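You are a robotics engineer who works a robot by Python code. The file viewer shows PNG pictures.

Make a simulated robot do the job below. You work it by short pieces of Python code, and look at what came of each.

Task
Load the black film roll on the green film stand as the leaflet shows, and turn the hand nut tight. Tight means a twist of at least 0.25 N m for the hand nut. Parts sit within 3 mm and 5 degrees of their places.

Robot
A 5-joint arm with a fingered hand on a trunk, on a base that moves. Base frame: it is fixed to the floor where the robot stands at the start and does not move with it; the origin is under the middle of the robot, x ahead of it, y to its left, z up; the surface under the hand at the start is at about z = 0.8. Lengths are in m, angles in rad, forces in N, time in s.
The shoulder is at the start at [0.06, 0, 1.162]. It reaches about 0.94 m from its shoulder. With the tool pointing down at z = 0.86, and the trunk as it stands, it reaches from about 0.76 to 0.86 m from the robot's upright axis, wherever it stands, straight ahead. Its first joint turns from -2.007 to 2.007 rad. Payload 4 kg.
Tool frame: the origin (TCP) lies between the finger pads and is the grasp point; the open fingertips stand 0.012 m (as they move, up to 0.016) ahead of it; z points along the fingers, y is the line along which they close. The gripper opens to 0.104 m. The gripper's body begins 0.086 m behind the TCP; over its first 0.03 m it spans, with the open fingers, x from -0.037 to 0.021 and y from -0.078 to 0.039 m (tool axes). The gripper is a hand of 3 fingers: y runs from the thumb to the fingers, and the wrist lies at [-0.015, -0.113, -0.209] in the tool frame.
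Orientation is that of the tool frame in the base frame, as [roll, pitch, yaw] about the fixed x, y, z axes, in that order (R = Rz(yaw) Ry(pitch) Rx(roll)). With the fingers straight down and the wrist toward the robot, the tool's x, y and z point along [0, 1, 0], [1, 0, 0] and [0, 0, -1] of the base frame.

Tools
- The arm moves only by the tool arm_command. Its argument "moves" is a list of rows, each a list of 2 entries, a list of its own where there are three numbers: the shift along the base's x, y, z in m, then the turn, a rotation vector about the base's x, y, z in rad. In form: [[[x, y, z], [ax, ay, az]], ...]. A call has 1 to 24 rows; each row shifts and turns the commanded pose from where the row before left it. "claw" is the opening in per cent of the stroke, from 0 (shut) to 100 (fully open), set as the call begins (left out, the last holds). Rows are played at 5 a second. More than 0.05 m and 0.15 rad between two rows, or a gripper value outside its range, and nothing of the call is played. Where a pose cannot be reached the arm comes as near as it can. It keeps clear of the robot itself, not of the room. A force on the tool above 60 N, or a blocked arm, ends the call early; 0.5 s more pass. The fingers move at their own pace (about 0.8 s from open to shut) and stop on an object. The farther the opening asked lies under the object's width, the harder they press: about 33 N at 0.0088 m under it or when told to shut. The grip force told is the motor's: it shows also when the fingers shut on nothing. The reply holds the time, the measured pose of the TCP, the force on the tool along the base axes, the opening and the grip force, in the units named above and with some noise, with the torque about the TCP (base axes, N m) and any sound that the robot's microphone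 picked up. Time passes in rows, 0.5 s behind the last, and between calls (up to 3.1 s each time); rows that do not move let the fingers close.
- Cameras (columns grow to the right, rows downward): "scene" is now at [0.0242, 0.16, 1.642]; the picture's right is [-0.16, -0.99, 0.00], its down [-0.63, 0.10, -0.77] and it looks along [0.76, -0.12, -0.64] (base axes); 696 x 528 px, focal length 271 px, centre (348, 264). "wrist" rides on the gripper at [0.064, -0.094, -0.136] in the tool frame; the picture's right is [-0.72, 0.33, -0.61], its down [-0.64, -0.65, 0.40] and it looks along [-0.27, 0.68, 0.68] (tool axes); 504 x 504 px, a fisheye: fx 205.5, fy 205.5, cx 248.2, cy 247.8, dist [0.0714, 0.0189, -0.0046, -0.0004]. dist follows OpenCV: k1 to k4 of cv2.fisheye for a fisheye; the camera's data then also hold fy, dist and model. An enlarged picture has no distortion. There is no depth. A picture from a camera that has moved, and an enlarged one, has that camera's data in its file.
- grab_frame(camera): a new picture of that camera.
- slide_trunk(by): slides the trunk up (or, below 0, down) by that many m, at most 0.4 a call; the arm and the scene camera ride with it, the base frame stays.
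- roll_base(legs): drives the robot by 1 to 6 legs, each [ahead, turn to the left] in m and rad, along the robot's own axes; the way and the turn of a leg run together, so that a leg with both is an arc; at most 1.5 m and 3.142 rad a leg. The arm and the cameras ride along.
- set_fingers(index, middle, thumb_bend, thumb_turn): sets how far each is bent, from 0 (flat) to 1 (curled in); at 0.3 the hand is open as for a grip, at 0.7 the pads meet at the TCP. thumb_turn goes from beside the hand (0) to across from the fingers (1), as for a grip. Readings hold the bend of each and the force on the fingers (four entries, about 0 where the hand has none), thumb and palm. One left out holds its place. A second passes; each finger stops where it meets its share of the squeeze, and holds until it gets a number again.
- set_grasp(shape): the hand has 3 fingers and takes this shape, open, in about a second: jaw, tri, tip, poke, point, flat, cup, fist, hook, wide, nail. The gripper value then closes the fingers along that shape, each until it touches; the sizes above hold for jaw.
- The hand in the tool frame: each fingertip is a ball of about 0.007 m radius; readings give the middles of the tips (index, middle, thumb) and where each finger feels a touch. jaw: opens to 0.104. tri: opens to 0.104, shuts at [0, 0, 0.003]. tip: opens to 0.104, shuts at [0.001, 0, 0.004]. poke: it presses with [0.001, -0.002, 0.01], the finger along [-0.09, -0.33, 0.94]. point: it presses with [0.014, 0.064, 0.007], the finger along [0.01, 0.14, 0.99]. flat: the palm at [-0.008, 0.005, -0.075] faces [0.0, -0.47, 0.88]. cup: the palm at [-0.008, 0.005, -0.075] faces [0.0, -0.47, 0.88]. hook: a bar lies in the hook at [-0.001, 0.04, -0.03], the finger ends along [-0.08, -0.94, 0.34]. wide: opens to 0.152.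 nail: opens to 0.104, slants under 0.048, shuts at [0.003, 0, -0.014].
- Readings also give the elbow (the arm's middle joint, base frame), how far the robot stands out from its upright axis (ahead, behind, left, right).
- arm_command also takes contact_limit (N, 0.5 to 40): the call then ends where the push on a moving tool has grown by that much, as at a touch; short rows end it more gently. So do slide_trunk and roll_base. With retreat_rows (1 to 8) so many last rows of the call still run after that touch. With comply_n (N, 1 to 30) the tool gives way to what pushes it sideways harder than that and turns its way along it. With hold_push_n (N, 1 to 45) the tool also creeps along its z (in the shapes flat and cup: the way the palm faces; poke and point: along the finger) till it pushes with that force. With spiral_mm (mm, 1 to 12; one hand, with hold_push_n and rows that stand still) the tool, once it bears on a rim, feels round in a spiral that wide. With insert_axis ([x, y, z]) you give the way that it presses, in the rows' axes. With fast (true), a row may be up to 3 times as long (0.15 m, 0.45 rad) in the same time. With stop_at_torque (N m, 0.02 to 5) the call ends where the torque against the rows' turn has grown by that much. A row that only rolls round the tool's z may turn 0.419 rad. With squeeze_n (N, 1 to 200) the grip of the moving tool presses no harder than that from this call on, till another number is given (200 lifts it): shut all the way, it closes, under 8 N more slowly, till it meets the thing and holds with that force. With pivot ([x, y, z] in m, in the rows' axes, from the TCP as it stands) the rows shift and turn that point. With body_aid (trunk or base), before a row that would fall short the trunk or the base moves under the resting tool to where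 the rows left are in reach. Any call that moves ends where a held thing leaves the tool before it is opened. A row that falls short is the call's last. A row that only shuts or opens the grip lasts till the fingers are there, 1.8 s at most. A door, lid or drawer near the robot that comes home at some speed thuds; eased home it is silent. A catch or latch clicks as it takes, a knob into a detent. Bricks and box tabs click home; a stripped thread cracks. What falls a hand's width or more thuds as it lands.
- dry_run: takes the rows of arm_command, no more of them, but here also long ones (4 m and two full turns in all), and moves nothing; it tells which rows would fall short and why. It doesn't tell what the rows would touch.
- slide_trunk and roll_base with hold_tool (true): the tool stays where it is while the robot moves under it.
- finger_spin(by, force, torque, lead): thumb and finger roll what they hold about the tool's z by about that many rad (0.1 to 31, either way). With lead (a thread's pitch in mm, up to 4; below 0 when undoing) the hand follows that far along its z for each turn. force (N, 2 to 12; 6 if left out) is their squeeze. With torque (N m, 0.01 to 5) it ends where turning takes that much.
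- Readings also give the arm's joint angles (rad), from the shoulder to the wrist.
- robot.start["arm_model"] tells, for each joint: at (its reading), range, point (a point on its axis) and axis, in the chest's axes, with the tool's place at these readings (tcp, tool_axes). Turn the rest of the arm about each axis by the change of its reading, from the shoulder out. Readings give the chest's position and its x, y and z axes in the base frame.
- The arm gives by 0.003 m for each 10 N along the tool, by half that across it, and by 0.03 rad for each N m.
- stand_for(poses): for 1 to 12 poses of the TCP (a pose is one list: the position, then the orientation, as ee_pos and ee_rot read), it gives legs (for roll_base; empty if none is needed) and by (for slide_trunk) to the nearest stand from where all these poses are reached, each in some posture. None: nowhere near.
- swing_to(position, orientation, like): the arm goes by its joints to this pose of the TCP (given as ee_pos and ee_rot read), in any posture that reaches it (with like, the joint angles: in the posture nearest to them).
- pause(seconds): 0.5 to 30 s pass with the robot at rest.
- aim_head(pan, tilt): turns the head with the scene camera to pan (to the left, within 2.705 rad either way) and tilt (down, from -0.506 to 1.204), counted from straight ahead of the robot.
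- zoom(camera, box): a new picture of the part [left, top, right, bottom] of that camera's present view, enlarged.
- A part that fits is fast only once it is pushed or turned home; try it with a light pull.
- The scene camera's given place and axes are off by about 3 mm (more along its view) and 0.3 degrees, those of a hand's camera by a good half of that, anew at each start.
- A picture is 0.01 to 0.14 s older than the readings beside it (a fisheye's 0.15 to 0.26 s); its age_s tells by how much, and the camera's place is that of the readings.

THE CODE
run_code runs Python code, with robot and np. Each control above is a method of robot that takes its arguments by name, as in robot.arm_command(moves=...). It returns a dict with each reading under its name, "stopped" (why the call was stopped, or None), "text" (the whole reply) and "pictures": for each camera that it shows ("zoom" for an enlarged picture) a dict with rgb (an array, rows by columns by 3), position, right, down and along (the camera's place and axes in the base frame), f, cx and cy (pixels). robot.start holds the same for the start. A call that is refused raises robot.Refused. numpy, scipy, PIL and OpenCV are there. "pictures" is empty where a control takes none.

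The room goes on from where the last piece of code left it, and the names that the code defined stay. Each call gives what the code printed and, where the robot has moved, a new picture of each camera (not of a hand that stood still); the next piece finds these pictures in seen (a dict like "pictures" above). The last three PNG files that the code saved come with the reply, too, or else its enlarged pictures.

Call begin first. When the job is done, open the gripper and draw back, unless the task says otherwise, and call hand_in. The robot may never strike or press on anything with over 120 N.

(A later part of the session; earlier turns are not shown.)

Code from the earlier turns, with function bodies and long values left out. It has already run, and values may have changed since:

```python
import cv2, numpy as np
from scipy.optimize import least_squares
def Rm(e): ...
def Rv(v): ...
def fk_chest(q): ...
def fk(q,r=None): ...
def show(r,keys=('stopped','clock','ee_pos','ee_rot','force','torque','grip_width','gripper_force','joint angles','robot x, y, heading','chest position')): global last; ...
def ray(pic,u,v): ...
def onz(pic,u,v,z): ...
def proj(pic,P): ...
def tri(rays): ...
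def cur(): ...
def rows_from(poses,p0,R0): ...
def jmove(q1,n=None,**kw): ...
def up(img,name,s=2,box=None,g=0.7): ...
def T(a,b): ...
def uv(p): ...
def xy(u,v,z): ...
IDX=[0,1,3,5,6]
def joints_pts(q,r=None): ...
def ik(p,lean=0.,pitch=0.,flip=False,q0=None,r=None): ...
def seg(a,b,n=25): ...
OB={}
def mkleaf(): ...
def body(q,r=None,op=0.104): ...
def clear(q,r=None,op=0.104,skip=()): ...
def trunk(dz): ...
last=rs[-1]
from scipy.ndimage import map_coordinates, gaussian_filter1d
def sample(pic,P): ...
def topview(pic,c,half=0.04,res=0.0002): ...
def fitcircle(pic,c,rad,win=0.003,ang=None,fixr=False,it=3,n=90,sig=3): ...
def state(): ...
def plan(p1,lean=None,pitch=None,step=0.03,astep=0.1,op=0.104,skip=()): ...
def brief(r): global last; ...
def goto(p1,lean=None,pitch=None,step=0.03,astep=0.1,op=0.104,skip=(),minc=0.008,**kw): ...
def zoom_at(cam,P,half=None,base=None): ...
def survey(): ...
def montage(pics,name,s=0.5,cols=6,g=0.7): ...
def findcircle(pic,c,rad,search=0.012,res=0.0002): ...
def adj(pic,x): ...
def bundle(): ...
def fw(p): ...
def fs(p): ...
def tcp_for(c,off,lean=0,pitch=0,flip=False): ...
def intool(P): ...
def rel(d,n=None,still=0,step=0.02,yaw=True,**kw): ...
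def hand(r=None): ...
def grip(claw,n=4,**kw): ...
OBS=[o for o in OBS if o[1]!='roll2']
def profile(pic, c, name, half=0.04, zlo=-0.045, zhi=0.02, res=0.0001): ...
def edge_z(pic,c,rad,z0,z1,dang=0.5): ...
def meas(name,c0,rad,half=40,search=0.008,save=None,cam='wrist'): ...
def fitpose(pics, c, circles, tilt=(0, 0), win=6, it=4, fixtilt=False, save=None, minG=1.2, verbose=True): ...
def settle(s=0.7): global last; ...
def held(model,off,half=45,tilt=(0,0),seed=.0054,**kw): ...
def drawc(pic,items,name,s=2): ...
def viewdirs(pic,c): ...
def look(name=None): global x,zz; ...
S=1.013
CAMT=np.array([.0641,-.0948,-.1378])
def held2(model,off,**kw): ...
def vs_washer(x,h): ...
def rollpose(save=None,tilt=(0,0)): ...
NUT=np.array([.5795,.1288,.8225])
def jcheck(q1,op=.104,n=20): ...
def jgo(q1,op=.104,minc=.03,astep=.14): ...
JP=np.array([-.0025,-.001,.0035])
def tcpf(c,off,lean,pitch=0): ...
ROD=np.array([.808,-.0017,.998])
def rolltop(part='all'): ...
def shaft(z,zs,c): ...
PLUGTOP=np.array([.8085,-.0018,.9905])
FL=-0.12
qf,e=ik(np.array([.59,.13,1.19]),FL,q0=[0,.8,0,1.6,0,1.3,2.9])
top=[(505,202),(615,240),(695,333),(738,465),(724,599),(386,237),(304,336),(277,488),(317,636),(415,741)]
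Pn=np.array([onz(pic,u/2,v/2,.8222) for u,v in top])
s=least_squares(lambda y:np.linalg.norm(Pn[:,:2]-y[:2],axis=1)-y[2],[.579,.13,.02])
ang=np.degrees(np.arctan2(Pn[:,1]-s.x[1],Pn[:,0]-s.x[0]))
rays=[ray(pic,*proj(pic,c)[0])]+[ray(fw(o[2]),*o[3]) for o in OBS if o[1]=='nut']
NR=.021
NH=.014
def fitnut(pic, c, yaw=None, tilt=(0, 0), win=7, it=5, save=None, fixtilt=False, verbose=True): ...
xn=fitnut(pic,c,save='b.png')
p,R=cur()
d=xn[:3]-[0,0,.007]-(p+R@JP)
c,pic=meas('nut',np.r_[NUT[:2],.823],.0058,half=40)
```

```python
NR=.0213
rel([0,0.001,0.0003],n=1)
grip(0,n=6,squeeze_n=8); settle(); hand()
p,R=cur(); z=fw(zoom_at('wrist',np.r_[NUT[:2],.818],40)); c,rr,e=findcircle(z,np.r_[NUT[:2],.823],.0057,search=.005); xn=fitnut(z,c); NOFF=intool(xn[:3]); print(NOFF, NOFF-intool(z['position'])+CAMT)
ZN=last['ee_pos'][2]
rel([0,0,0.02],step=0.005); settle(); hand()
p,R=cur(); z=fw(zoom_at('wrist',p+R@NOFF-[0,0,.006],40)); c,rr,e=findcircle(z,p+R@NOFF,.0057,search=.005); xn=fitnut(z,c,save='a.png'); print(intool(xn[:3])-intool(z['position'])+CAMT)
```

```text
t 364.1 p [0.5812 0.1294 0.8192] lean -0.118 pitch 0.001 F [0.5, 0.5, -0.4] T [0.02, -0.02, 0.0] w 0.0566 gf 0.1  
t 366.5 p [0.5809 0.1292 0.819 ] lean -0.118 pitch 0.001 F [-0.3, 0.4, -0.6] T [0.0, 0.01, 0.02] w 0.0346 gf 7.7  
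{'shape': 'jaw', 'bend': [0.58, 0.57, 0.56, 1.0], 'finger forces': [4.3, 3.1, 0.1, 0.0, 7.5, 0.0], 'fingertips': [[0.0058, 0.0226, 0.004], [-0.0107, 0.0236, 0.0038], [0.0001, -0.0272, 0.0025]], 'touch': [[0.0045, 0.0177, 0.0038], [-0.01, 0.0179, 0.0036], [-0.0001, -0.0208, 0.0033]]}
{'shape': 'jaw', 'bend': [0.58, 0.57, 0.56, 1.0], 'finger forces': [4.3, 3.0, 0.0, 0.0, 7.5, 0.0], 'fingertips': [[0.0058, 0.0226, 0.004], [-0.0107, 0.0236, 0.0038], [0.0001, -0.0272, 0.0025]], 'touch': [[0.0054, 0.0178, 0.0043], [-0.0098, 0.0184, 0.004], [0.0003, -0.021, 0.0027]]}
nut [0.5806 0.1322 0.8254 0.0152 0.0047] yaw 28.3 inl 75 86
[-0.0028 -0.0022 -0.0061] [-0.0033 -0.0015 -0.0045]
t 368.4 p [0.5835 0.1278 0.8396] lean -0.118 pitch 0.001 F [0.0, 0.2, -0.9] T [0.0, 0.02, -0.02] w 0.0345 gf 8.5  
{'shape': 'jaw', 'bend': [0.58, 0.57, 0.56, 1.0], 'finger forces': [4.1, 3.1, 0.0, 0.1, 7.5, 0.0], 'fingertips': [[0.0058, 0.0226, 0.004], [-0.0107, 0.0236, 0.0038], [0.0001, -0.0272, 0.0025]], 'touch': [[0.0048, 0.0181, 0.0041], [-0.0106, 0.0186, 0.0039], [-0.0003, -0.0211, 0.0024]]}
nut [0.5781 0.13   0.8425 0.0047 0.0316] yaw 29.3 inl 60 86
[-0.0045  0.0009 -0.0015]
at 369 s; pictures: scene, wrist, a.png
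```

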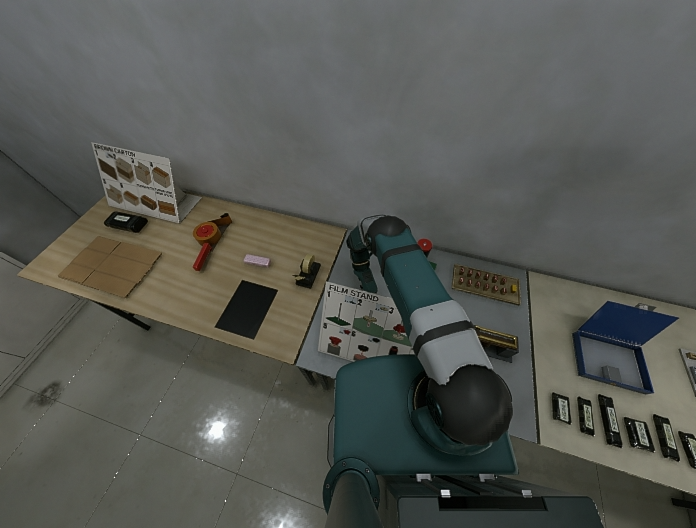

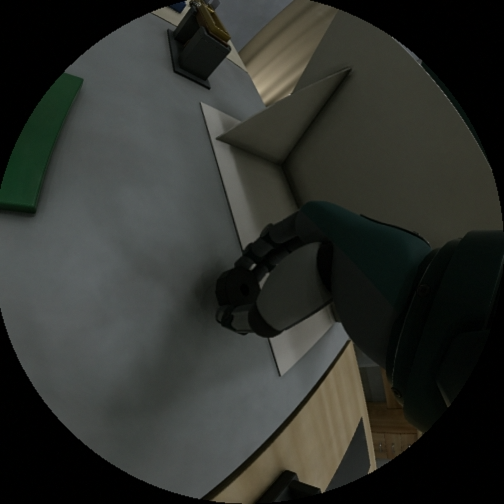

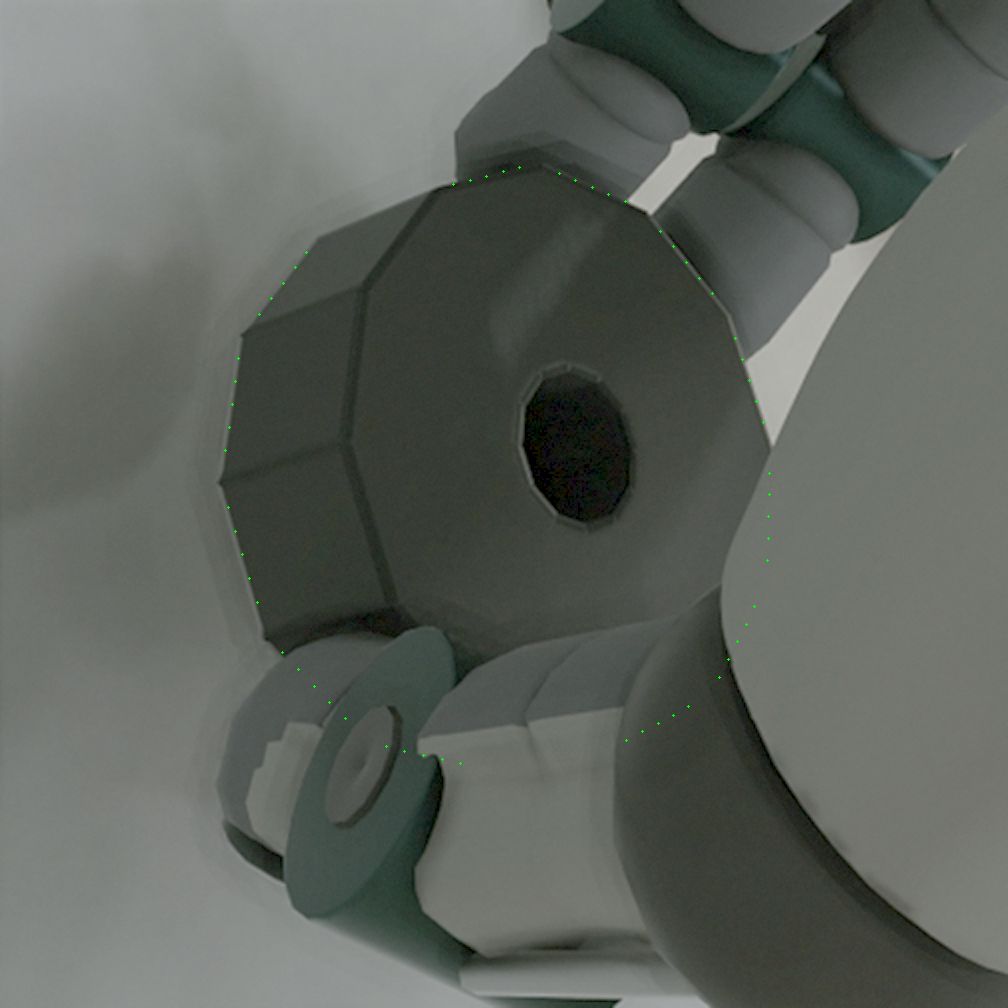

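```python
FL=-0.118
goto([.59,.13,.95],FL,0,op=.045,step=.02)
goto([.595,.13,1.2],FL,0,op=.045,step=.025)
qs,e=ik(np.array([.70,.16,1.2]),FL,0,q0=[-.1,.6,0,1.9,0,0,-.2]); print(qs,e)
jgo(qs,op=.045,astep=.11); hand()
goto([.72,.18,0.95],FL,0,op=.045,step=.025)
goto([.72,.18,0.835],FL,0,op=.045,step=.015,contact_limit=4); settle()
z=zoom_at('scene',[.72,.18,.83]); up(z['rgb'],'a.png',3,box=[220,150,480,400],g=.55)
```

```text
t 370.7 p [0.5874 0.1297 0.9503] lean -0.120 pitch -0.002 F [0.5, 0.9, 0.3] T [-0.01, -0.01, -0.01] w 0.0345 gf 7.8  
t 373.2 p [0.5956 0.1306 1.2011] lean -0.113 pitch -0.003 F [-0.3, 0.0, -1.1] T [0.0, -0.03, 0.0] w 0.0332 gf 8.4  
[-0.1308  0.4419  0.      1.9861  0.      0.0589 -0.1946] 4.5547279933174644e-11
{'leaf': (0.132, 'fing'), 'rod': (0.256, 'fing'), 'roll': (0.247, 'fing'), 'wall': (0.165, 'cam')} min z 1.1748346330367616
t 376.8 p [0.6343 0.1845 1.176 ] lean 0.016 pitch -0.643 F [-0.3, 0.2, -0.5] T [-0.02, 0.01, -0.02] w 0.0326 gf 8.0  
t 380.3 p [0.7008 0.1611 1.2004] lean -0.121 pitch 0.003 F [-0.2, -0.5, -0.3] T [0.0, -0.03, 0.0] w 0.0326 gf 7.8  
{'shape': 'jaw', 'bend': [0.58, 0.57, 0.56, 1.0], 'finger forces': [4.2, 3.6, 0.0, 0.0, 7.5, 0.1], 'fingertips': [[0.0052, 0.0235, 0.0041], [-0.011, 0.0241, 0.004], [-0.0004, -0.027, 0.0032]], 'touch': [[0.0041, 0.0189, 0.0038], [-0.0097, 0.0184, 0.0036], [-0.0016, -0.0213, 0.0036]]}
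t 383.1 p [0.7208 0.1761 0.9482] lean -0.118 pitch -0.001 F [-0.2, 0.2, -0.2] T [0.01, -0.04, -0.01] w 0.0326 gf 7.7  
t 388.1 p [0.7185 0.1814 0.8361] lean -0.118 pitch -0.002 F [-0.7, -0.3, -0.8] T [-0.02, -0.03, 0.0] w 0.0326 gf 8.5
at 389 s; pictures: scene, wrist, a.png
```

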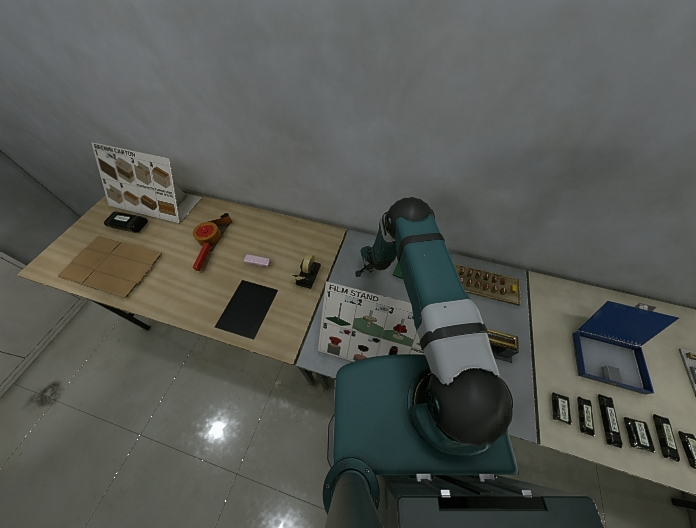

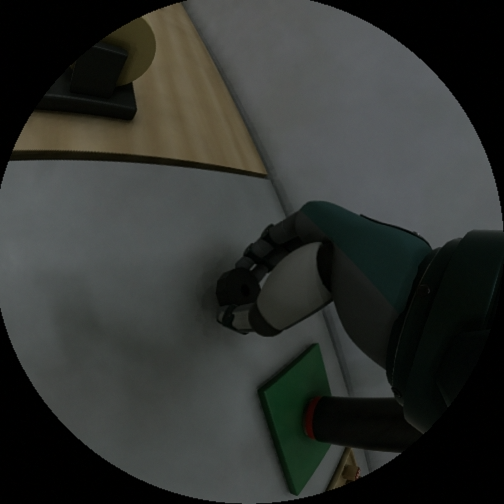

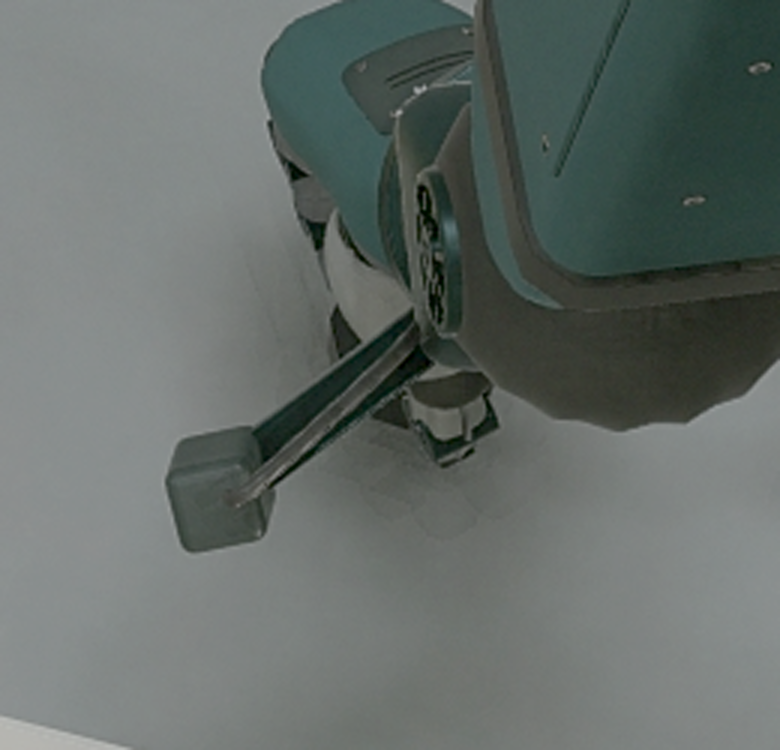

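```python
rel([0,0,-0.012],step=0.003,contact_limit=3)
r=rel([0,0,-0.008],step=0.001,contact_limit=2.5); settle(); print(last['mean force'],ZN)
p,R=cur(); N2=p+R@np.array([-.003,-.001,-.0035])
grip(55,n=3)
rel([0,0,0.05],step=0.015)
r=robot.set_grasp(shape='tip'); brief(r); grip(52,n=3)
PIN=np.array([0,-.0005,.0033])
goto(tcpf(N2+[0,0,.03],PIN,0),0,0,op=.056,step=.015); settle()
c,pic=meas('nut',np.r_[N2[:2],.823],.0057,half=35); xn=fitnut(pic,c,save='a.png')
p,R=cur(); print('tool y azimuth',np.degrees(np.arctan2(R[1,1],R[0,1]))%30)
z=zoom_at('scene',N2); up(z['rgb'],'b.png',3,box=[220,150,480,400],g=.55)
```

```text
t 389.9 p [0.719  0.1823 0.8236] lean -0.117 pitch -0.002 F [0.0, -0.1, 0.2] T [0.0, -0.04, -0.03] w 0.0326 gf 7.7  
t 392.3 p [0.7199 0.1818 0.8201] lean -0.118 pitch -0.000 F [-0.6, -0.9, 0.3] T [-0.02, 0.01, 0.01] w 0.0326 gf 7.6 STOP:stopped in row 8: the force on the tool changed by as much as was asked; the commanded pose now lies on the row's line, as far along as the tool got 
[0.0, 0.05, 0.72] 0.819
t 394.6 p [0.7199 0.1818 0.8199] lean -0.118 pitch -0.002 F [0.1, 0.1, 0.3] T [-0.04, 0.01, 0.01] w 0.0573 gf 0.0  
{'shape': 'jaw', 'bend': [0.48, 0.48, 0.48, 1.0], 'finger forces': [0.1, 0.0, 0.0, 0.1, 0.0, 0.1], 'fingertips': [[0.0059, 0.0343, 0.0045], [-0.011, 0.0361, 0.0037], [-0.0001, -0.037, 0.0028]]}
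t 395.8 p [0.7184 0.182  0.8681] lean -0.118 pitch -0.000 F [0.0, -0.4, 0.7] T [-0.01, -0.01, 0.02] w 0.0573 gf 0.0  
t 396.7 p [0.7183 0.1821 0.8678] lean -0.118 pitch -0.002 F [-0.3, -0.2, -0.5] T [0.0, 0.01, 0.0] w 0.1001 gf 0.1  
t 398.6 p [0.7183 0.1821 0.8677] lean -0.118 pitch -0.002 F [0.7, 0.2, 0.3] T [-0.03, 0.01, 0.01] w 0.0546 gf 0.0  
{'shape': 'tip', 'bend': [0.48, 0.93, 0.49, 1.0], 'finger forces': [0.0, 0.1, 0.1, 0.1, 0.1, 0.1], 'fingertips': [[0.0002, 0.0349, 0.0047], [-0.009, -0.0039, -0.0472], [0.0002, -0.0348, 0.0021]]}
t 399.7 p [0.722  0.1785 0.8583] lean 0.003 pitch -0.002 F [0.4, -0.2, -0.7] T [0.0, 0.02, 0.01] w 0.0543 gf 0.0  
nut wrist [0.7224 0.1783 0.823 ] r 0.00550 e 0.00020 rel pinch [ 0.0006  0.     -0.0321] (across -0.0004 along 0.0005)
nut [ 0.7215  0.1781  0.8238  0.0072 -0.0088] yaw 22.0 inl 106 108
tool y azimuth 4.675707472858008
at 400 s; pictures: scene, wrist, a.png, b.png
```

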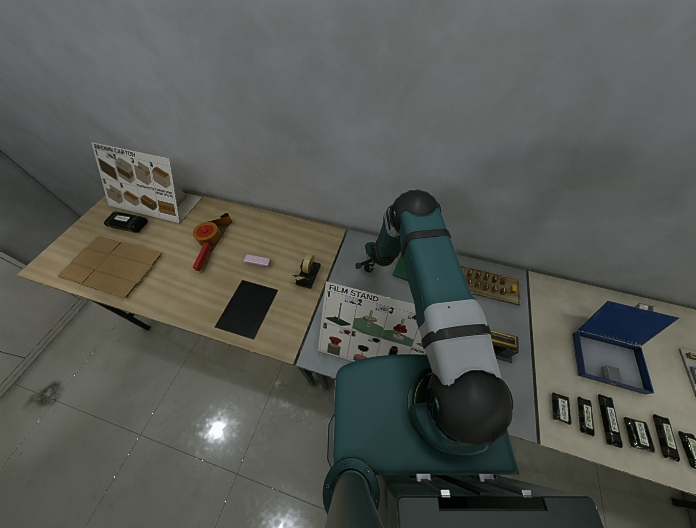

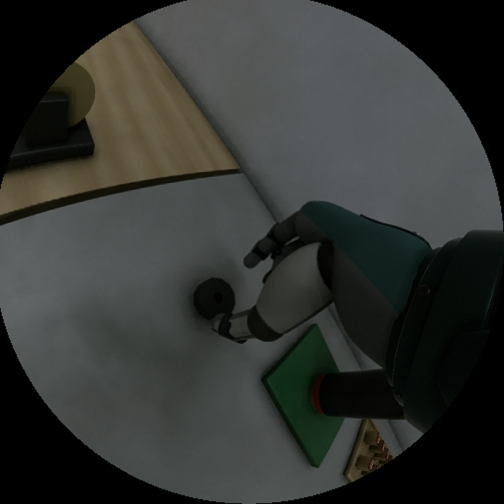

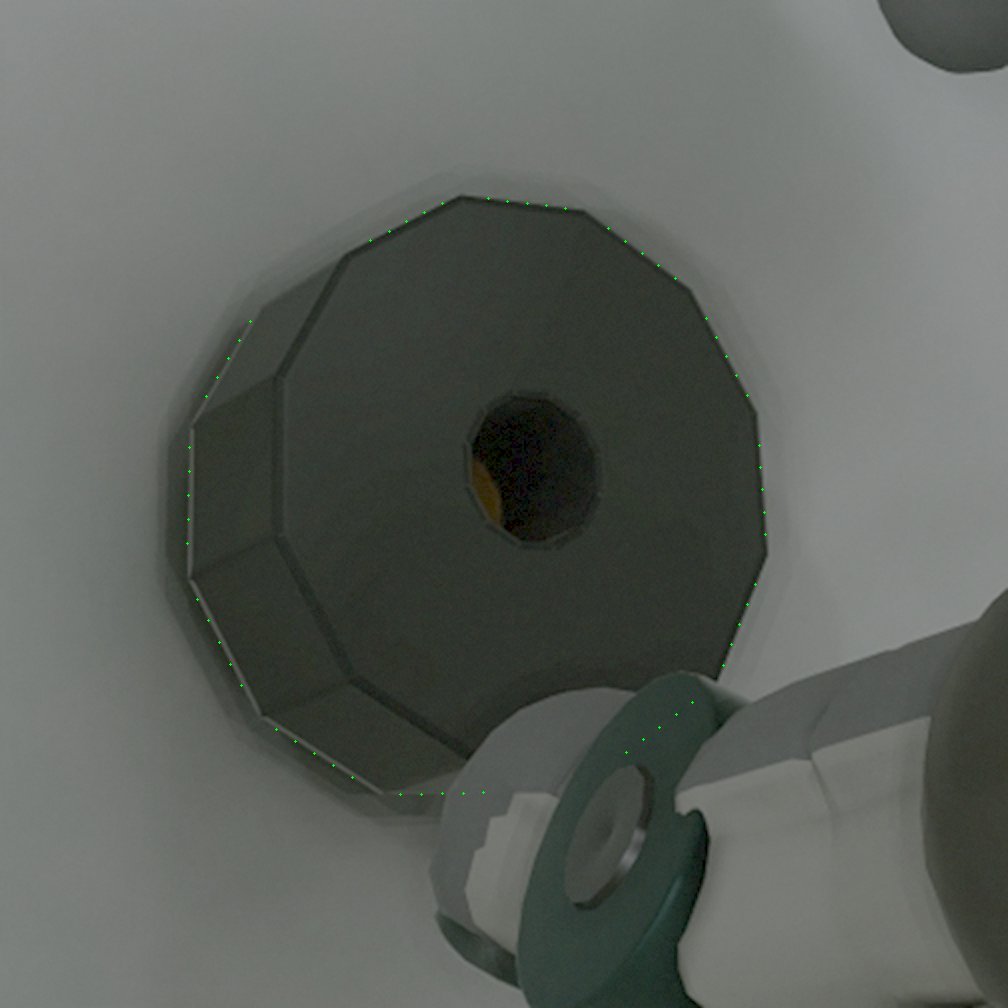

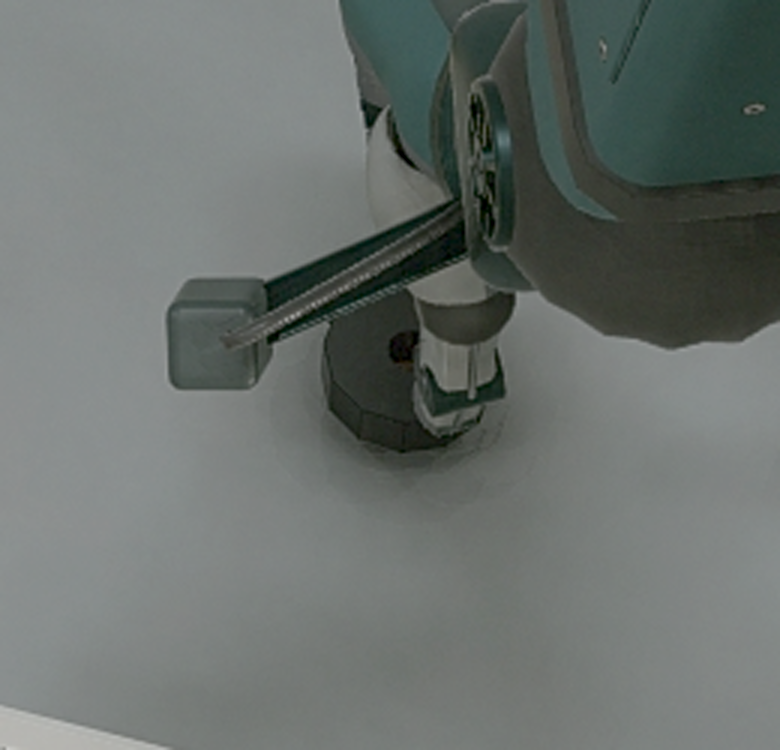

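```python
r=rel([0.0002,0,0.8200-last['ee_pos'][2]],step=0.004,contact_limit=3); settle()
c,pic=meas('nut',np.r_[xn[:2],.8235],.0056,half=35); xn=fitnut(pic,c)
def toolfix(P,pic): return intool(P)-intool(pic['position'])+CAMT
print('tool (noise free)',toolfix(c,pic),toolfix(xn[:3],pic))
```

```text
t 402.8 p [0.7214 0.1787 0.8192] lean 0.001 pitch -0.002 F [-0.7, -0.4, -0.9] T [-0.01, 0.02, 0.02] w 0.0543 gf 0.1  
nut wrist [0.7218 0.1782 0.8235] r 0.00557 e 0.00014 rel pinch [ 0.0011 -0.0001  0.0077] (across -0.0007 along 0.0008)
nut [ 0.7208  0.1782  0.824   0.0027 -0.0061] yaw 22.1 inl 95 112
tool (noise free) [-0.0001  0.0011 -0.0036] [ 0.0004  0.0003 -0.0041]
at 404 s; pictures: scene, wrist, 616_zoom.png
```

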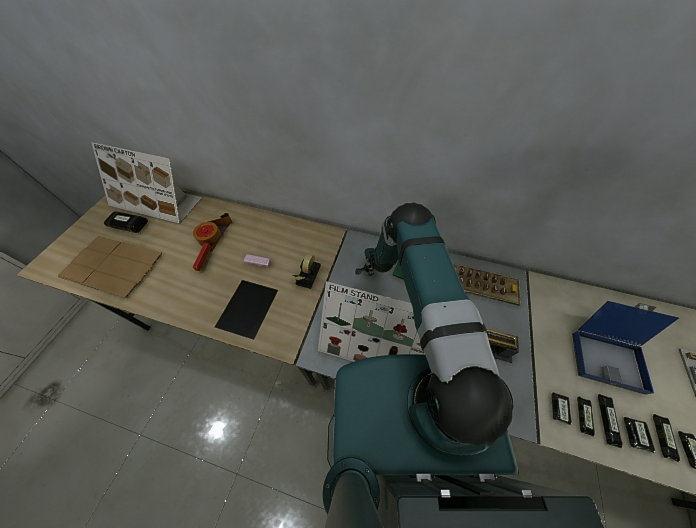

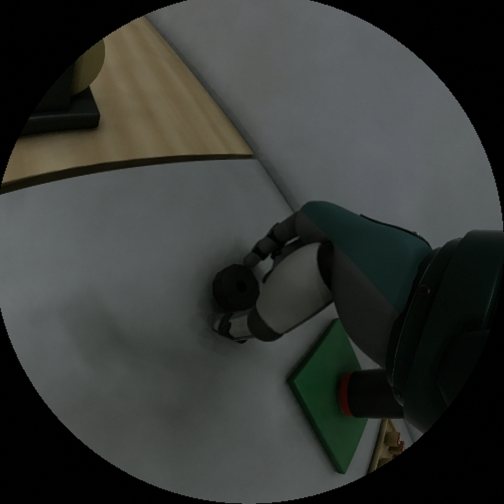

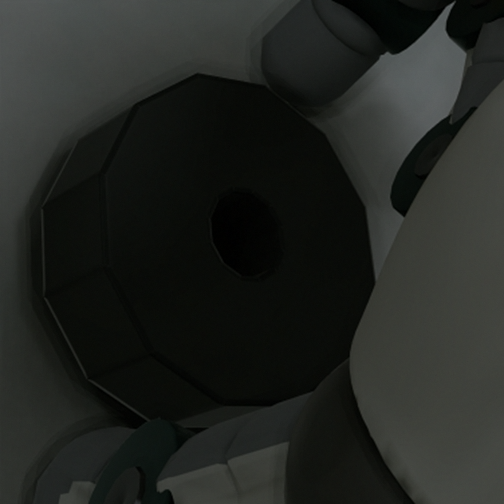

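```python
grip(0,n=6,squeeze_n=7); settle(); hand()
NOFF=np.array([0,-.001,-.004])
def nutpose(save=None,half=36):
    p,R=cur(); z=fw(zoom_at('wrist',p+R@NOFF-[0,0,.005],half)); c,rr,e=findcircle(z,p+R@NOFF,.0056,search=.004); xn=fitnut(z,c,save=save); o=toolfix(xn[:3],z)
    est=(xn[:3]+p+R@o)/2; print('   off',o,'hole',toolfix(c,z),'est',est); return xn,o,est,z
xn,o,est,z=nutpose(); ZT=est[2]
rel([0,0,0.02],step=0.005); settle(); hand()
xn,o,est,z=nutpose()
goto([.73,.17,1.06],0,0,op=.045,step=.025)
goto(tcpf(PLUGTOP+[0,0,.0065+.0235+.03],NOFF,0),0,0,op=.045,step=.025); settle(); hand()
xn,o,est,z=nutpose('a.png')
z=fw(zoom_at('wrist',ROD+[0,0,.015],55)); up(z['rgb'],'b.png',2,g=.55)
```

```text
t 405.7 p [0.7212 0.1786 0.8189] lean 0.001 pitch -0.002 F [-0.5, -0.8, 0.3] T [0.04, 0.0, 0.01] w 0.0371 gf 7.0  
{'shape': 'tip', 'bend': [0.56, 0.99, 0.56, 1.0], 'finger forces': [6.0, 0.1, 0.0, 0.0, 6.2, 0.0], 'fingertips': [[0.0009, 0.0247, 0.0038], [-0.0085, -0.0043, -0.0559], [-0.0006, -0.0264, 0.0036]], 'touch': [[0.0001, 0.0198, 0.0047], None, [0.0007, -0.021, 0.0026]]}
{'shape': 'tip', 'bend': [0.56, 1.0, 0.56, 1.0], 'finger forces': [5.9, 0.0, 0.1, 0.1, 6.0, 0.0], 'fingertips': [[0.0009, 0.0247, 0.0038], [-0.0092, -0.0038, -0.0587], [-0.0006, -0.0264, 0.0036]], 'touch': [[-0.0001, 0.0205, 0.004], None, [0.0003, -0.0219, 0.0024]]}
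nut [ 0.72    0.1779  0.8246  0.0048 -0.005 ] yaw 22.3 inl 83 94
   off [ 0.0006 -0.0006 -0.0048] hole [-0.0001  0.0007 -0.0033] est [0.7202 0.1783 0.8242]
t 407.6 p [0.723  0.1792 0.8401] lean 0.001 pitch -0.002 F [0.3, -0.2, 0.2] T [0.01, 0.0, 0.04] w 0.0369 gf 6.9  
{'shape': 'tip', 'bend': [0.56, 1.0, 0.56, 1.0], 'finger forces': [6.0, 0.1, 0.0, 0.0, 6.0, 0.0], 'fingertips': [[0.0009, 0.0247, 0.0038], [-0.0092, -0.0038, -0.0587], [-0.0006, -0.0264, 0.0036]], 'touch': [[0.0001, 0.0193, 0.0047], None, [0.0006, -0.0213, 0.0037]]}
nut [ 0.7222  0.1771  0.844  -0.0047 -0.0141] yaw 22.1 inl 85 95
   off [-0.0001  0.0002 -0.0034] hole [-0.0005  0.0005 -0.0031] est [0.7226 0.1782 0.8435]
t 410.6 p [0.7298 0.1709 1.0608] lean 0.000 pitch -0.003 F [0.1, -0.4, -0.2] T [-0.03, 0.02, 0.0] w 0.0362 gf 6.8  
t 412.5 p [ 0.8087 -0.0021  1.0453] lean 0.002 pitch 0.004 F [0.7, -0.7, -1.0] T [0.03, 0.01, 0.02] w 0.0362 gf 7.1  
{'shape': 'tip', 'bend': [0.56, 1.0, 0.56, 1.0], 'finger forces': [6.0, 0.0, 0.0, 0.0, 6.2, 0.0], 'fingertips': [[0.0009, 0.0247, 0.0038], [-0.0092, -0.0038, -0.0587], [-0.0006, -0.0264, 0.0036]], 'touch': [[0.0002, 0.0197, 0.0039], None, [0.0006, -0.0209, 0.0027]]}
nut [ 0.8081 -0.003   1.0494 -0.0057 -0.0257] yaw 2.2 inl 84 93
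   off [ 0.0003  0.0003 -0.0033] hole [ 0.0002  0.0002 -0.0036] est [ 0.8083 -0.0025  1.0492]
at 413 s; pictures: scene, wrist, a.png, b.png
```

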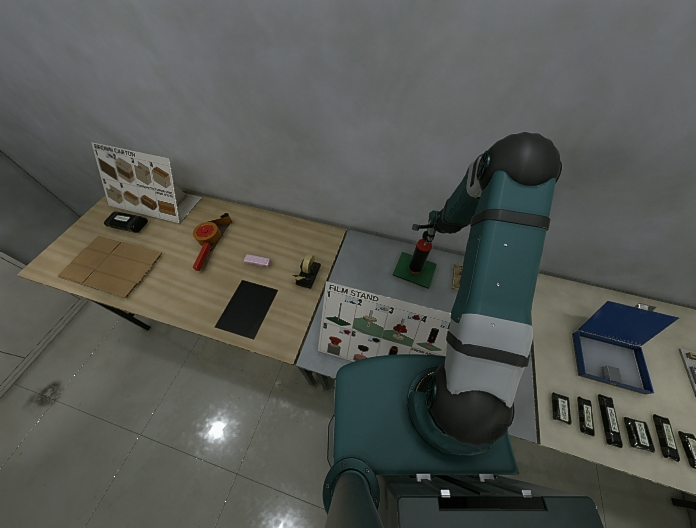

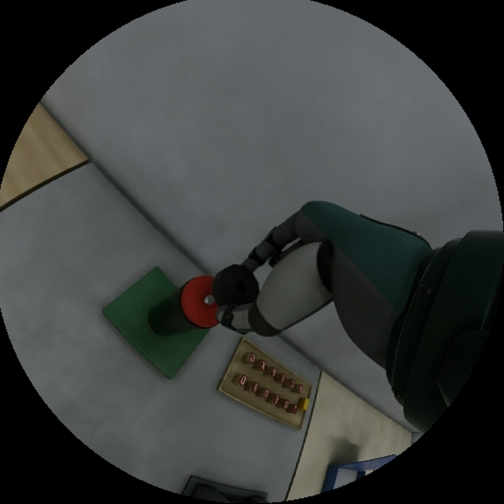

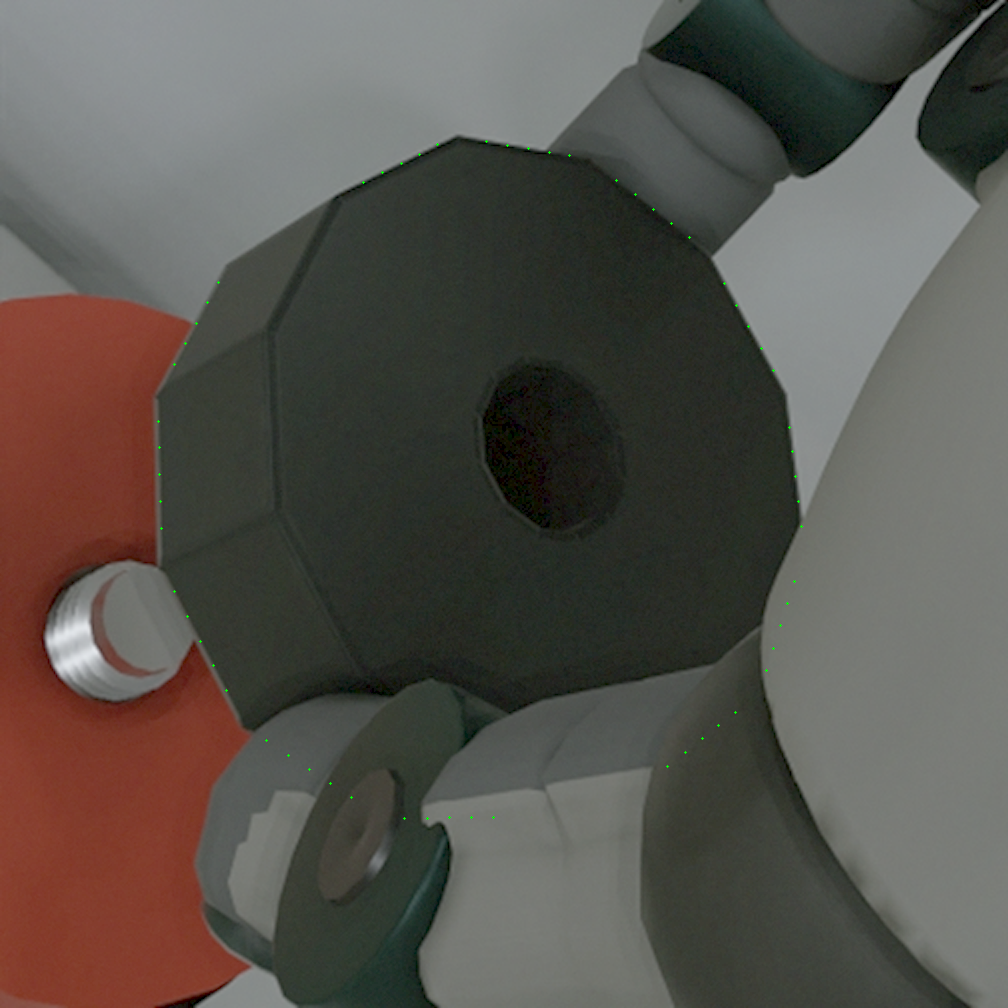

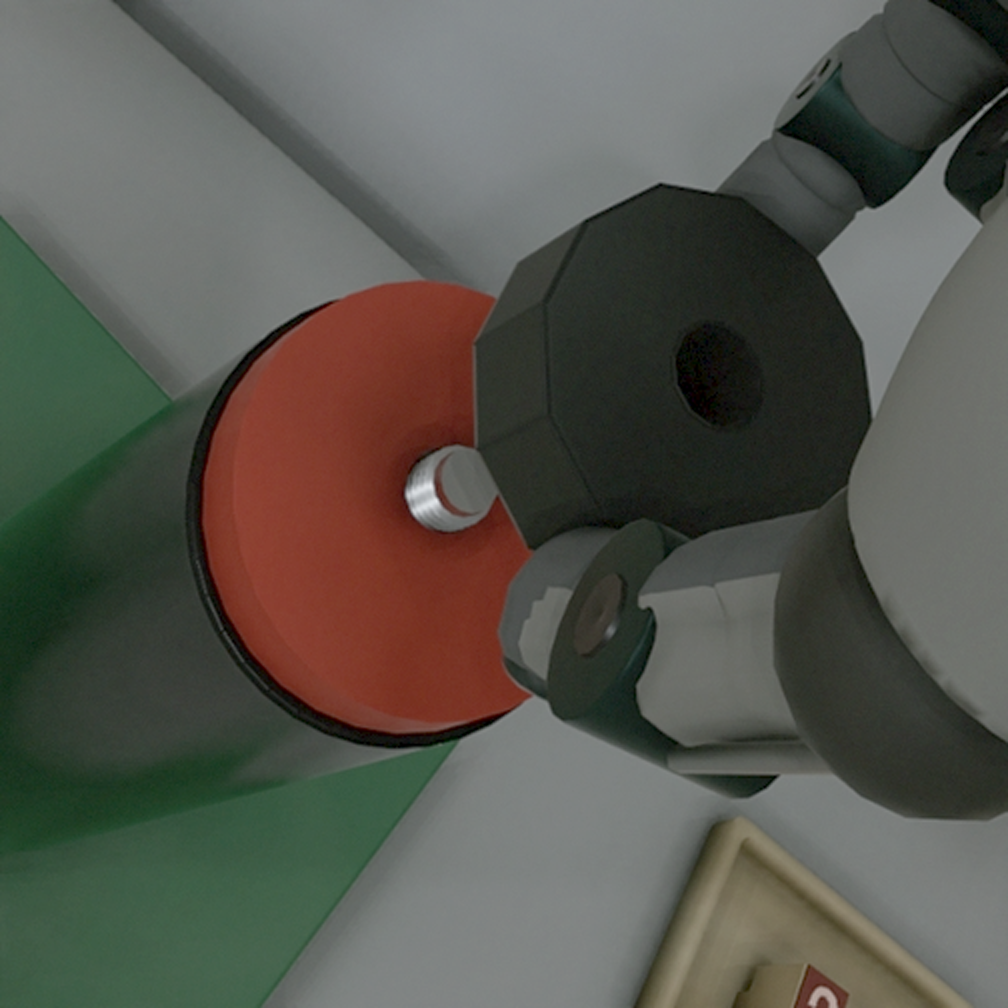

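```python
NOFF=np.array([0.0002,-0.0003,-.0038]); NT=.0235
def plugref():
    z=fw(zoom_at('wrist',PLUGTOP,38)); d=z['position']-PLUGTOP; a0=np.arctan2(d[1],d[0])
    c,rr,e=fitcircle(z,PLUGTOP-[0,0,.009],.0277,win=.0022,ang=a0+np.linspace(-1.2,1.2,50),fixr=True); c=c+[0,0,.009]
    xp=fitpose(z,c,[(.0275*S,0,'all'),(.0275*S,-.009,'near')],fixtilt=True,win=4,verbose=False); return xp[:3],c,z
def align():
    xn,o,est,z=nutpose(); xp,c,z=plugref(); p,R=cur()
    top=xn[:3]+R@(NOFF-o); b=top+Rv([xn[3]*.5,xn[4]*.5,0])@np.array([0,0,-NT])
    print('   plug',xp,'nut bottom - plug',b-xp,' fixed z',b-c,' est',est+R@(NOFF-o)+(b-top)-PLUGTOP); return b-xp
align()
zz=fw(zoom_at('wrist',ROD,14)); xp,c,z=plugref(); d=zz['position']-ROD; a0=np.arctan2(d[1],d[0])
cr,rr,e=fitcircle(zz,xp+[0,0,.0065],.004,win=.0007,ang=a0+np.linspace(-1.6,1.6,50),fixr=True); print('tip - plug',cr-xp,e)
for i in range(3):
    rel([0,0,-0.007]); settle(); align()
```

```text
nut [ 0.8078 -0.0029  1.05   -0.0006 -0.0102] yaw 2.4 inl 84 92
   off [ 0.0005 -0.     -0.0038] hole [ 0.0002  0.0005 -0.0034] est [ 0.808  -0.0024  1.0497]
   plug [ 0.81   -0.0022  0.9897] nut bottom - plug [-0.0022 -0.0011  0.0367]  fixed z [-0.0017 -0.0012  0.0359]  est [-0.0005 -0.0009  0.0357]
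tip - plug [-0.0002 -0.0002  0.0065] 2.2377000674568114e-05
t 413.9 p [ 0.8078 -0.0031  1.0398] lean -0.002 pitch 0.003 F [0.8, 0.4, -1.0] T [0.0, -0.01, -0.01] w 0.0362 gf 7.1  
nut [ 0.8065 -0.0034  1.0434  0.0015 -0.0317] yaw 2.0 inl 85 95
   off [ 0.0006 -0.0005 -0.0043] hole [ 0.0005 -0.0002 -0.0045] est [ 0.807  -0.003   1.0437]
   plug [ 0.8091 -0.0028  0.9895] nut bottom - plug [-0.0019 -0.001   0.0299]  fixed z [-0.0013 -0.0012  0.0289]  est [-0.0008 -0.0016  0.0293]
t 415.2 p [ 0.8097 -0.0024  1.0324] lean -0.002 pitch 0.003 F [0.0, -1.2, 0.2] T [0.04, -0.03, -0.02] w 0.0362 gf 7.2  
nut [ 0.8069 -0.0029  1.0362  0.0011 -0.0309] yaw 2.1 inl 82 97
   off [ 0.0005 -0.0006 -0.004 ] hole [ 0.0001  0.0001 -0.0038] est [ 0.808  -0.0025  1.0362]
   plug [ 0.8091 -0.0023  0.9895] nut bottom - plug [-0.0015 -0.0008  0.0229]  fixed z [-0.0009 -0.001   0.0219]  est [ 0.0002 -0.0009  0.0219]
t 416.5 p [ 0.8103 -0.0025  1.0256] lean -0.002 pitch 0.003 F [0.3, -0.7, -0.7] T [-0.01, 0.04, 0.04] w 0.0362 gf 6.6  
nut [ 0.8079 -0.0025  1.0294 -0.0059 -0.0286] yaw 2.6 inl 90 95
   off [ 0.0007 -0.0007 -0.0041] hole [ 0.0005 -0.0004 -0.0042] est [ 0.8084 -0.0023  1.0296]
   plug [ 0.8099 -0.002   0.9894] nut bottom - plug [-0.0012 -0.001   0.0163]  fixed z [-0.0005 -0.0012  0.0151]  est [ 0.0008 -0.001   0.0153]
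at 417 s; pictures: scene, wrist, 653_zoom.png, 657_zoom.png, 659_zoom.png
```

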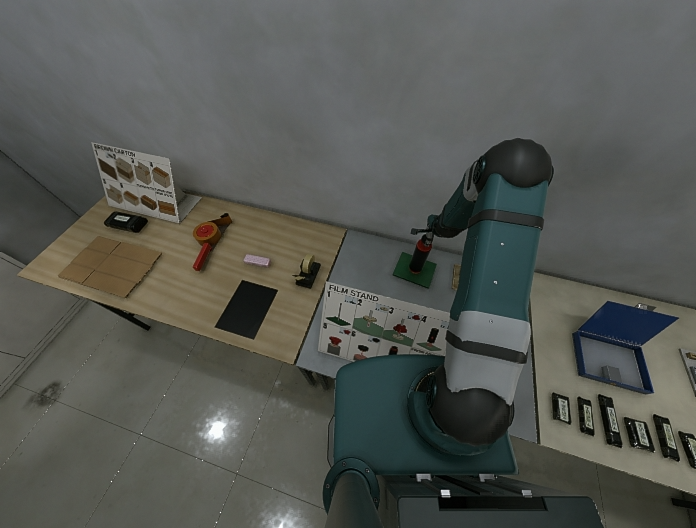

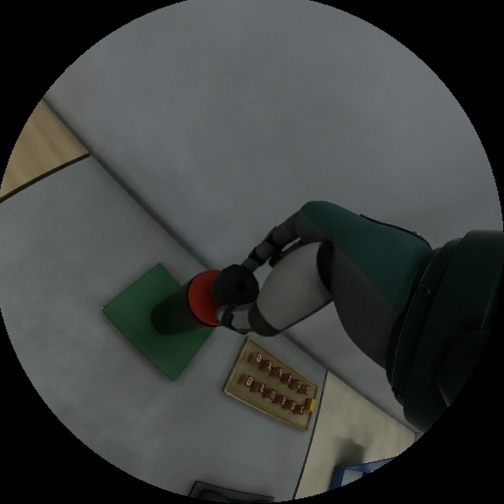

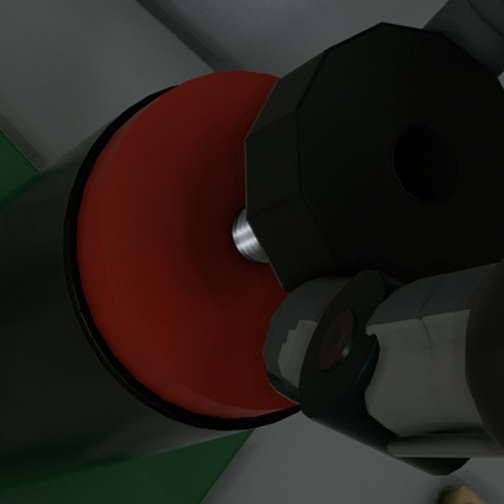

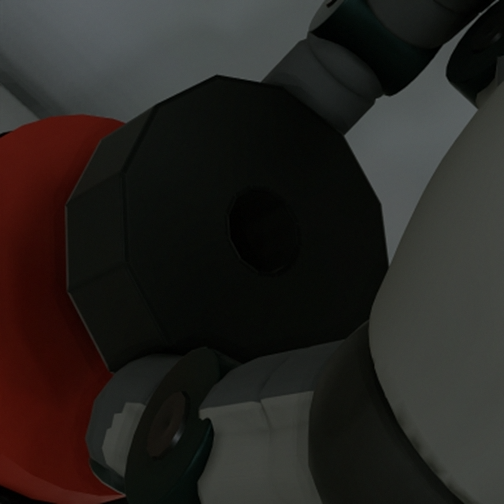

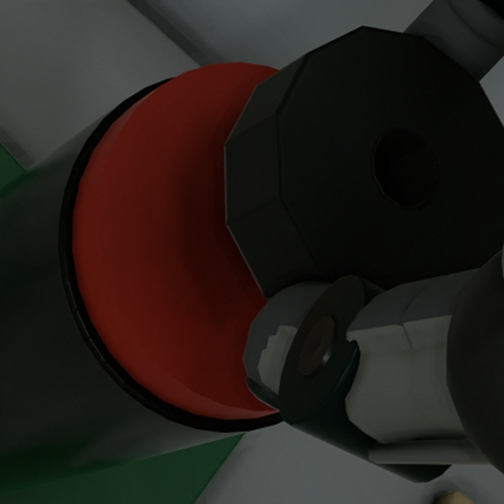

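```python
rel([0.0005,0.0008,-0.005],n=3); settle(); d=align()
r=rel([0,0,-0.012],step=0.0008,contact_limit=2); settle(); print(last['mean force']); hand(); d=align()
z=zoom_at('scene',ROD); up(z['rgb'],'b.png',3,box=[220,150,480,400],g=.55)
```

```text
t 418.1 p [ 0.8085 -0.0013  1.0191] lean -0.001 pitch 0.003 F [-0.2, 0.4, -0.8] T [0.02, 0.02, 0.03] w 0.036 gf 6.9  
nut [ 0.8096 -0.0012  1.023  -0.0196 -0.0373] yaw 28.7 inl 73 100
   off [ 0.0001  0.0011 -0.0027] hole [-0.0005  0.0017 -0.0027] est [ 0.8097 -0.0011  1.0225]
   plug [ 0.8089 -0.0019  0.9904] nut bottom - plug [-0.0003  0.0002  0.0102]  fixed z [-0.0001  0.0002  0.0102]  est [0.0002 0.0003 0.0096]
t 421.1 p [ 0.8089 -0.0012  1.0144] lean -0.001 pitch 0.005 F [-0.4, -0.7, 0.6] T [0.03, 0.0, 0.01] w 0.0368 gf 7.0 STOP:stopped in row 9: the force on the tool changed by as much as was asked; the commanded pose now lies on the row's line, as far along as the tool got 
[-1.28, -0.58, 0.86]
{'shape': 'tip', 'bend': [0.56, 1.0, 0.56, 1.0], 'finger forces': [5.4, 0.0, 0.0, 0.0, 6.5, 0.1], 'fingertips': [[0.0002, 0.0238, 0.0042], [-0.0092, -0.0038, -0.0587], [0.0003, -0.0268, 0.0032]], 'touch': [[-0.0005, 0.0201, 0.004], None, [0.0003, -0.021, 0.003]]}
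nut [ 0.8065 -0.0022  1.0199  0.0035 -0.0177] yaw 3.6 inl 84 96
   off [-0.0003 -0.0011 -0.004 ] hole [-0.0012  0.0002 -0.0024] est [ 0.8073 -0.002   1.0192]
   plug [ 0.8081 -0.0025  0.9905] nut bottom - plug [-0.0007  0.001   0.0058]  fixed z [-0.0005  0.001   0.0058]  est [-0.0004  0.0006  0.0051]
at 422 s; pictures: scene, wrist, b.png
```

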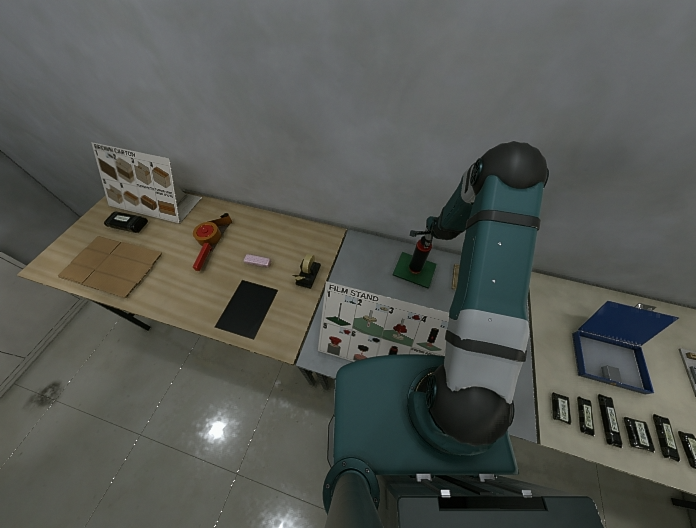

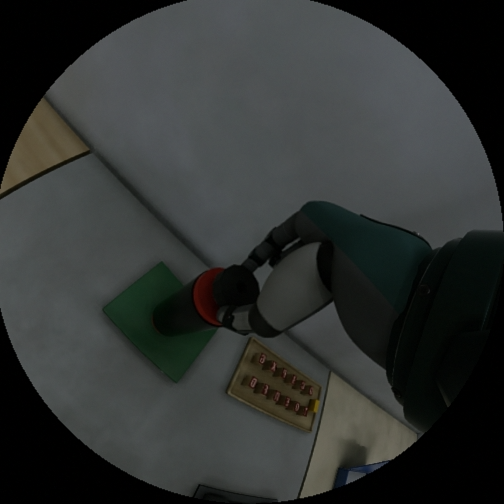

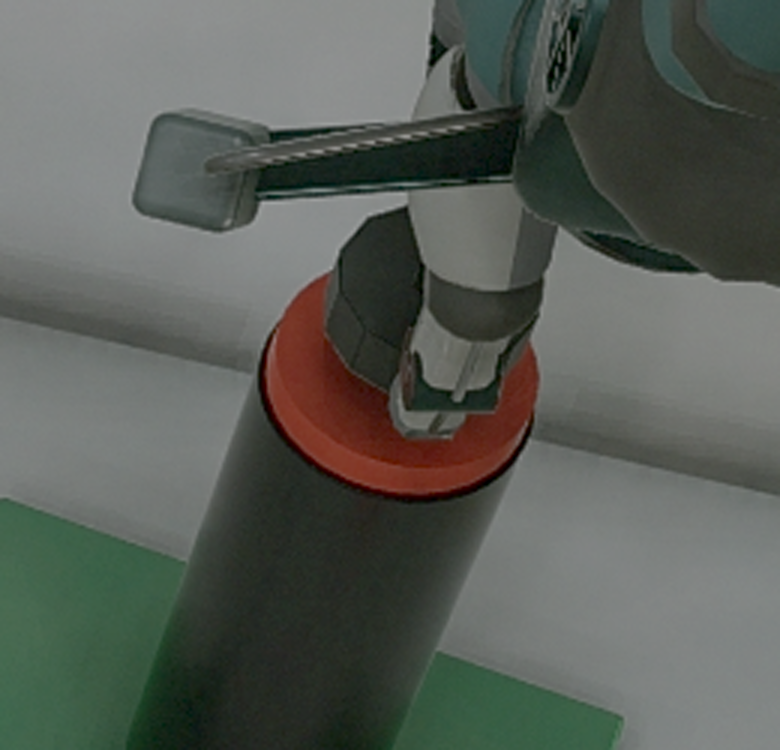

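```python
print(last['text'].split('\n')[-3:])
rel([-0.0005,-0.0004,0],n=1); settle(1.5); print(last['mean force'])
r=rel([0,0,-0.004],step=0.0005,contact_limit=2.5); print(r['text'][-300:]); settle(1.5); print(last['mean force']); hand(); d=align()
```

```text
['chest position: [0.1991, -0.1924, 1.3622]', 'chest axes: [[0.886, 0.4636, 0.0001], [-0.4636, 0.886, 0.0], [-0.0001, 0.0, 1.0]]', 'head pan, tilt: [-0.002, 1.0]']
t 422.3 p [ 0.8089 -0.0017  1.0145] lean -0.002 pitch 0.006 F [0.0, 0.3, 2.3] T [-0.01, -0.01, 0.02] w 0.0354 gf 6.7  
[0.36, 1.03, 2.31]
t 425.1 p [ 0.8099 -0.0009  1.0154] lean -0.001 pitch 0.005 F [0.1, -0.1, 1.3] T [0.01, -0.03, 0.01] w 0.0363 gf 7.1 STOP:stopped in row 4: the force on the tool changed by as much as was asked; the commanded pose now lies on the row's line, as far along as the tool got 
sition: [0.1991, -0.1923, 1.3622]
chest axes: [[0.8861, 0.4636, 0.0001], [-0.4636, 0.8861, -0.0001], [-0.0001, 0.0, 1.0]]
head pan, tilt: [-0.002, 1.0]
stopped in row 4: the force on the tool changed by as much as was asked; the commanded pose now lies on the row's line, as far along as the tool got
[0.16, -0.24, 1.4]
{'shape': 'tip', 'bend': [0.56, 1.0, 0.55, 1.0], 'finger forces': [6.5, 0.0, 0.0, 0.0, 6.6, 0.0], 'fingertips': [[0.0001, 0.0253, 0.0039], [-0.0092, -0.0038, -0.0587], [0.0005, -0.0254, 0.0033]], 'touch': [[-0.0007, 0.0197, 0.0046], None, [0.0012, -0.0197, 0.0025]]}
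nut [ 0.8088 -0.0021  1.0187  0.0051 -0.0095] yaw 2.5 inl 85 94
   off [ 0.0003 -0.0005 -0.0045] hole [ 0.0007 -0.0003 -0.005 ] est [ 0.8091 -0.0014  1.0193]
   plug [ 0.8105 -0.0024  0.9891] nut bottom - plug [-0.0014  0.0003  0.0054]  fixed z [-0.0005  0.      0.004 ]  est [0.0009 0.0004 0.0046]
at 427 s; pictures: scene, wrist, 681_zoom.png, 683_zoom.png
```

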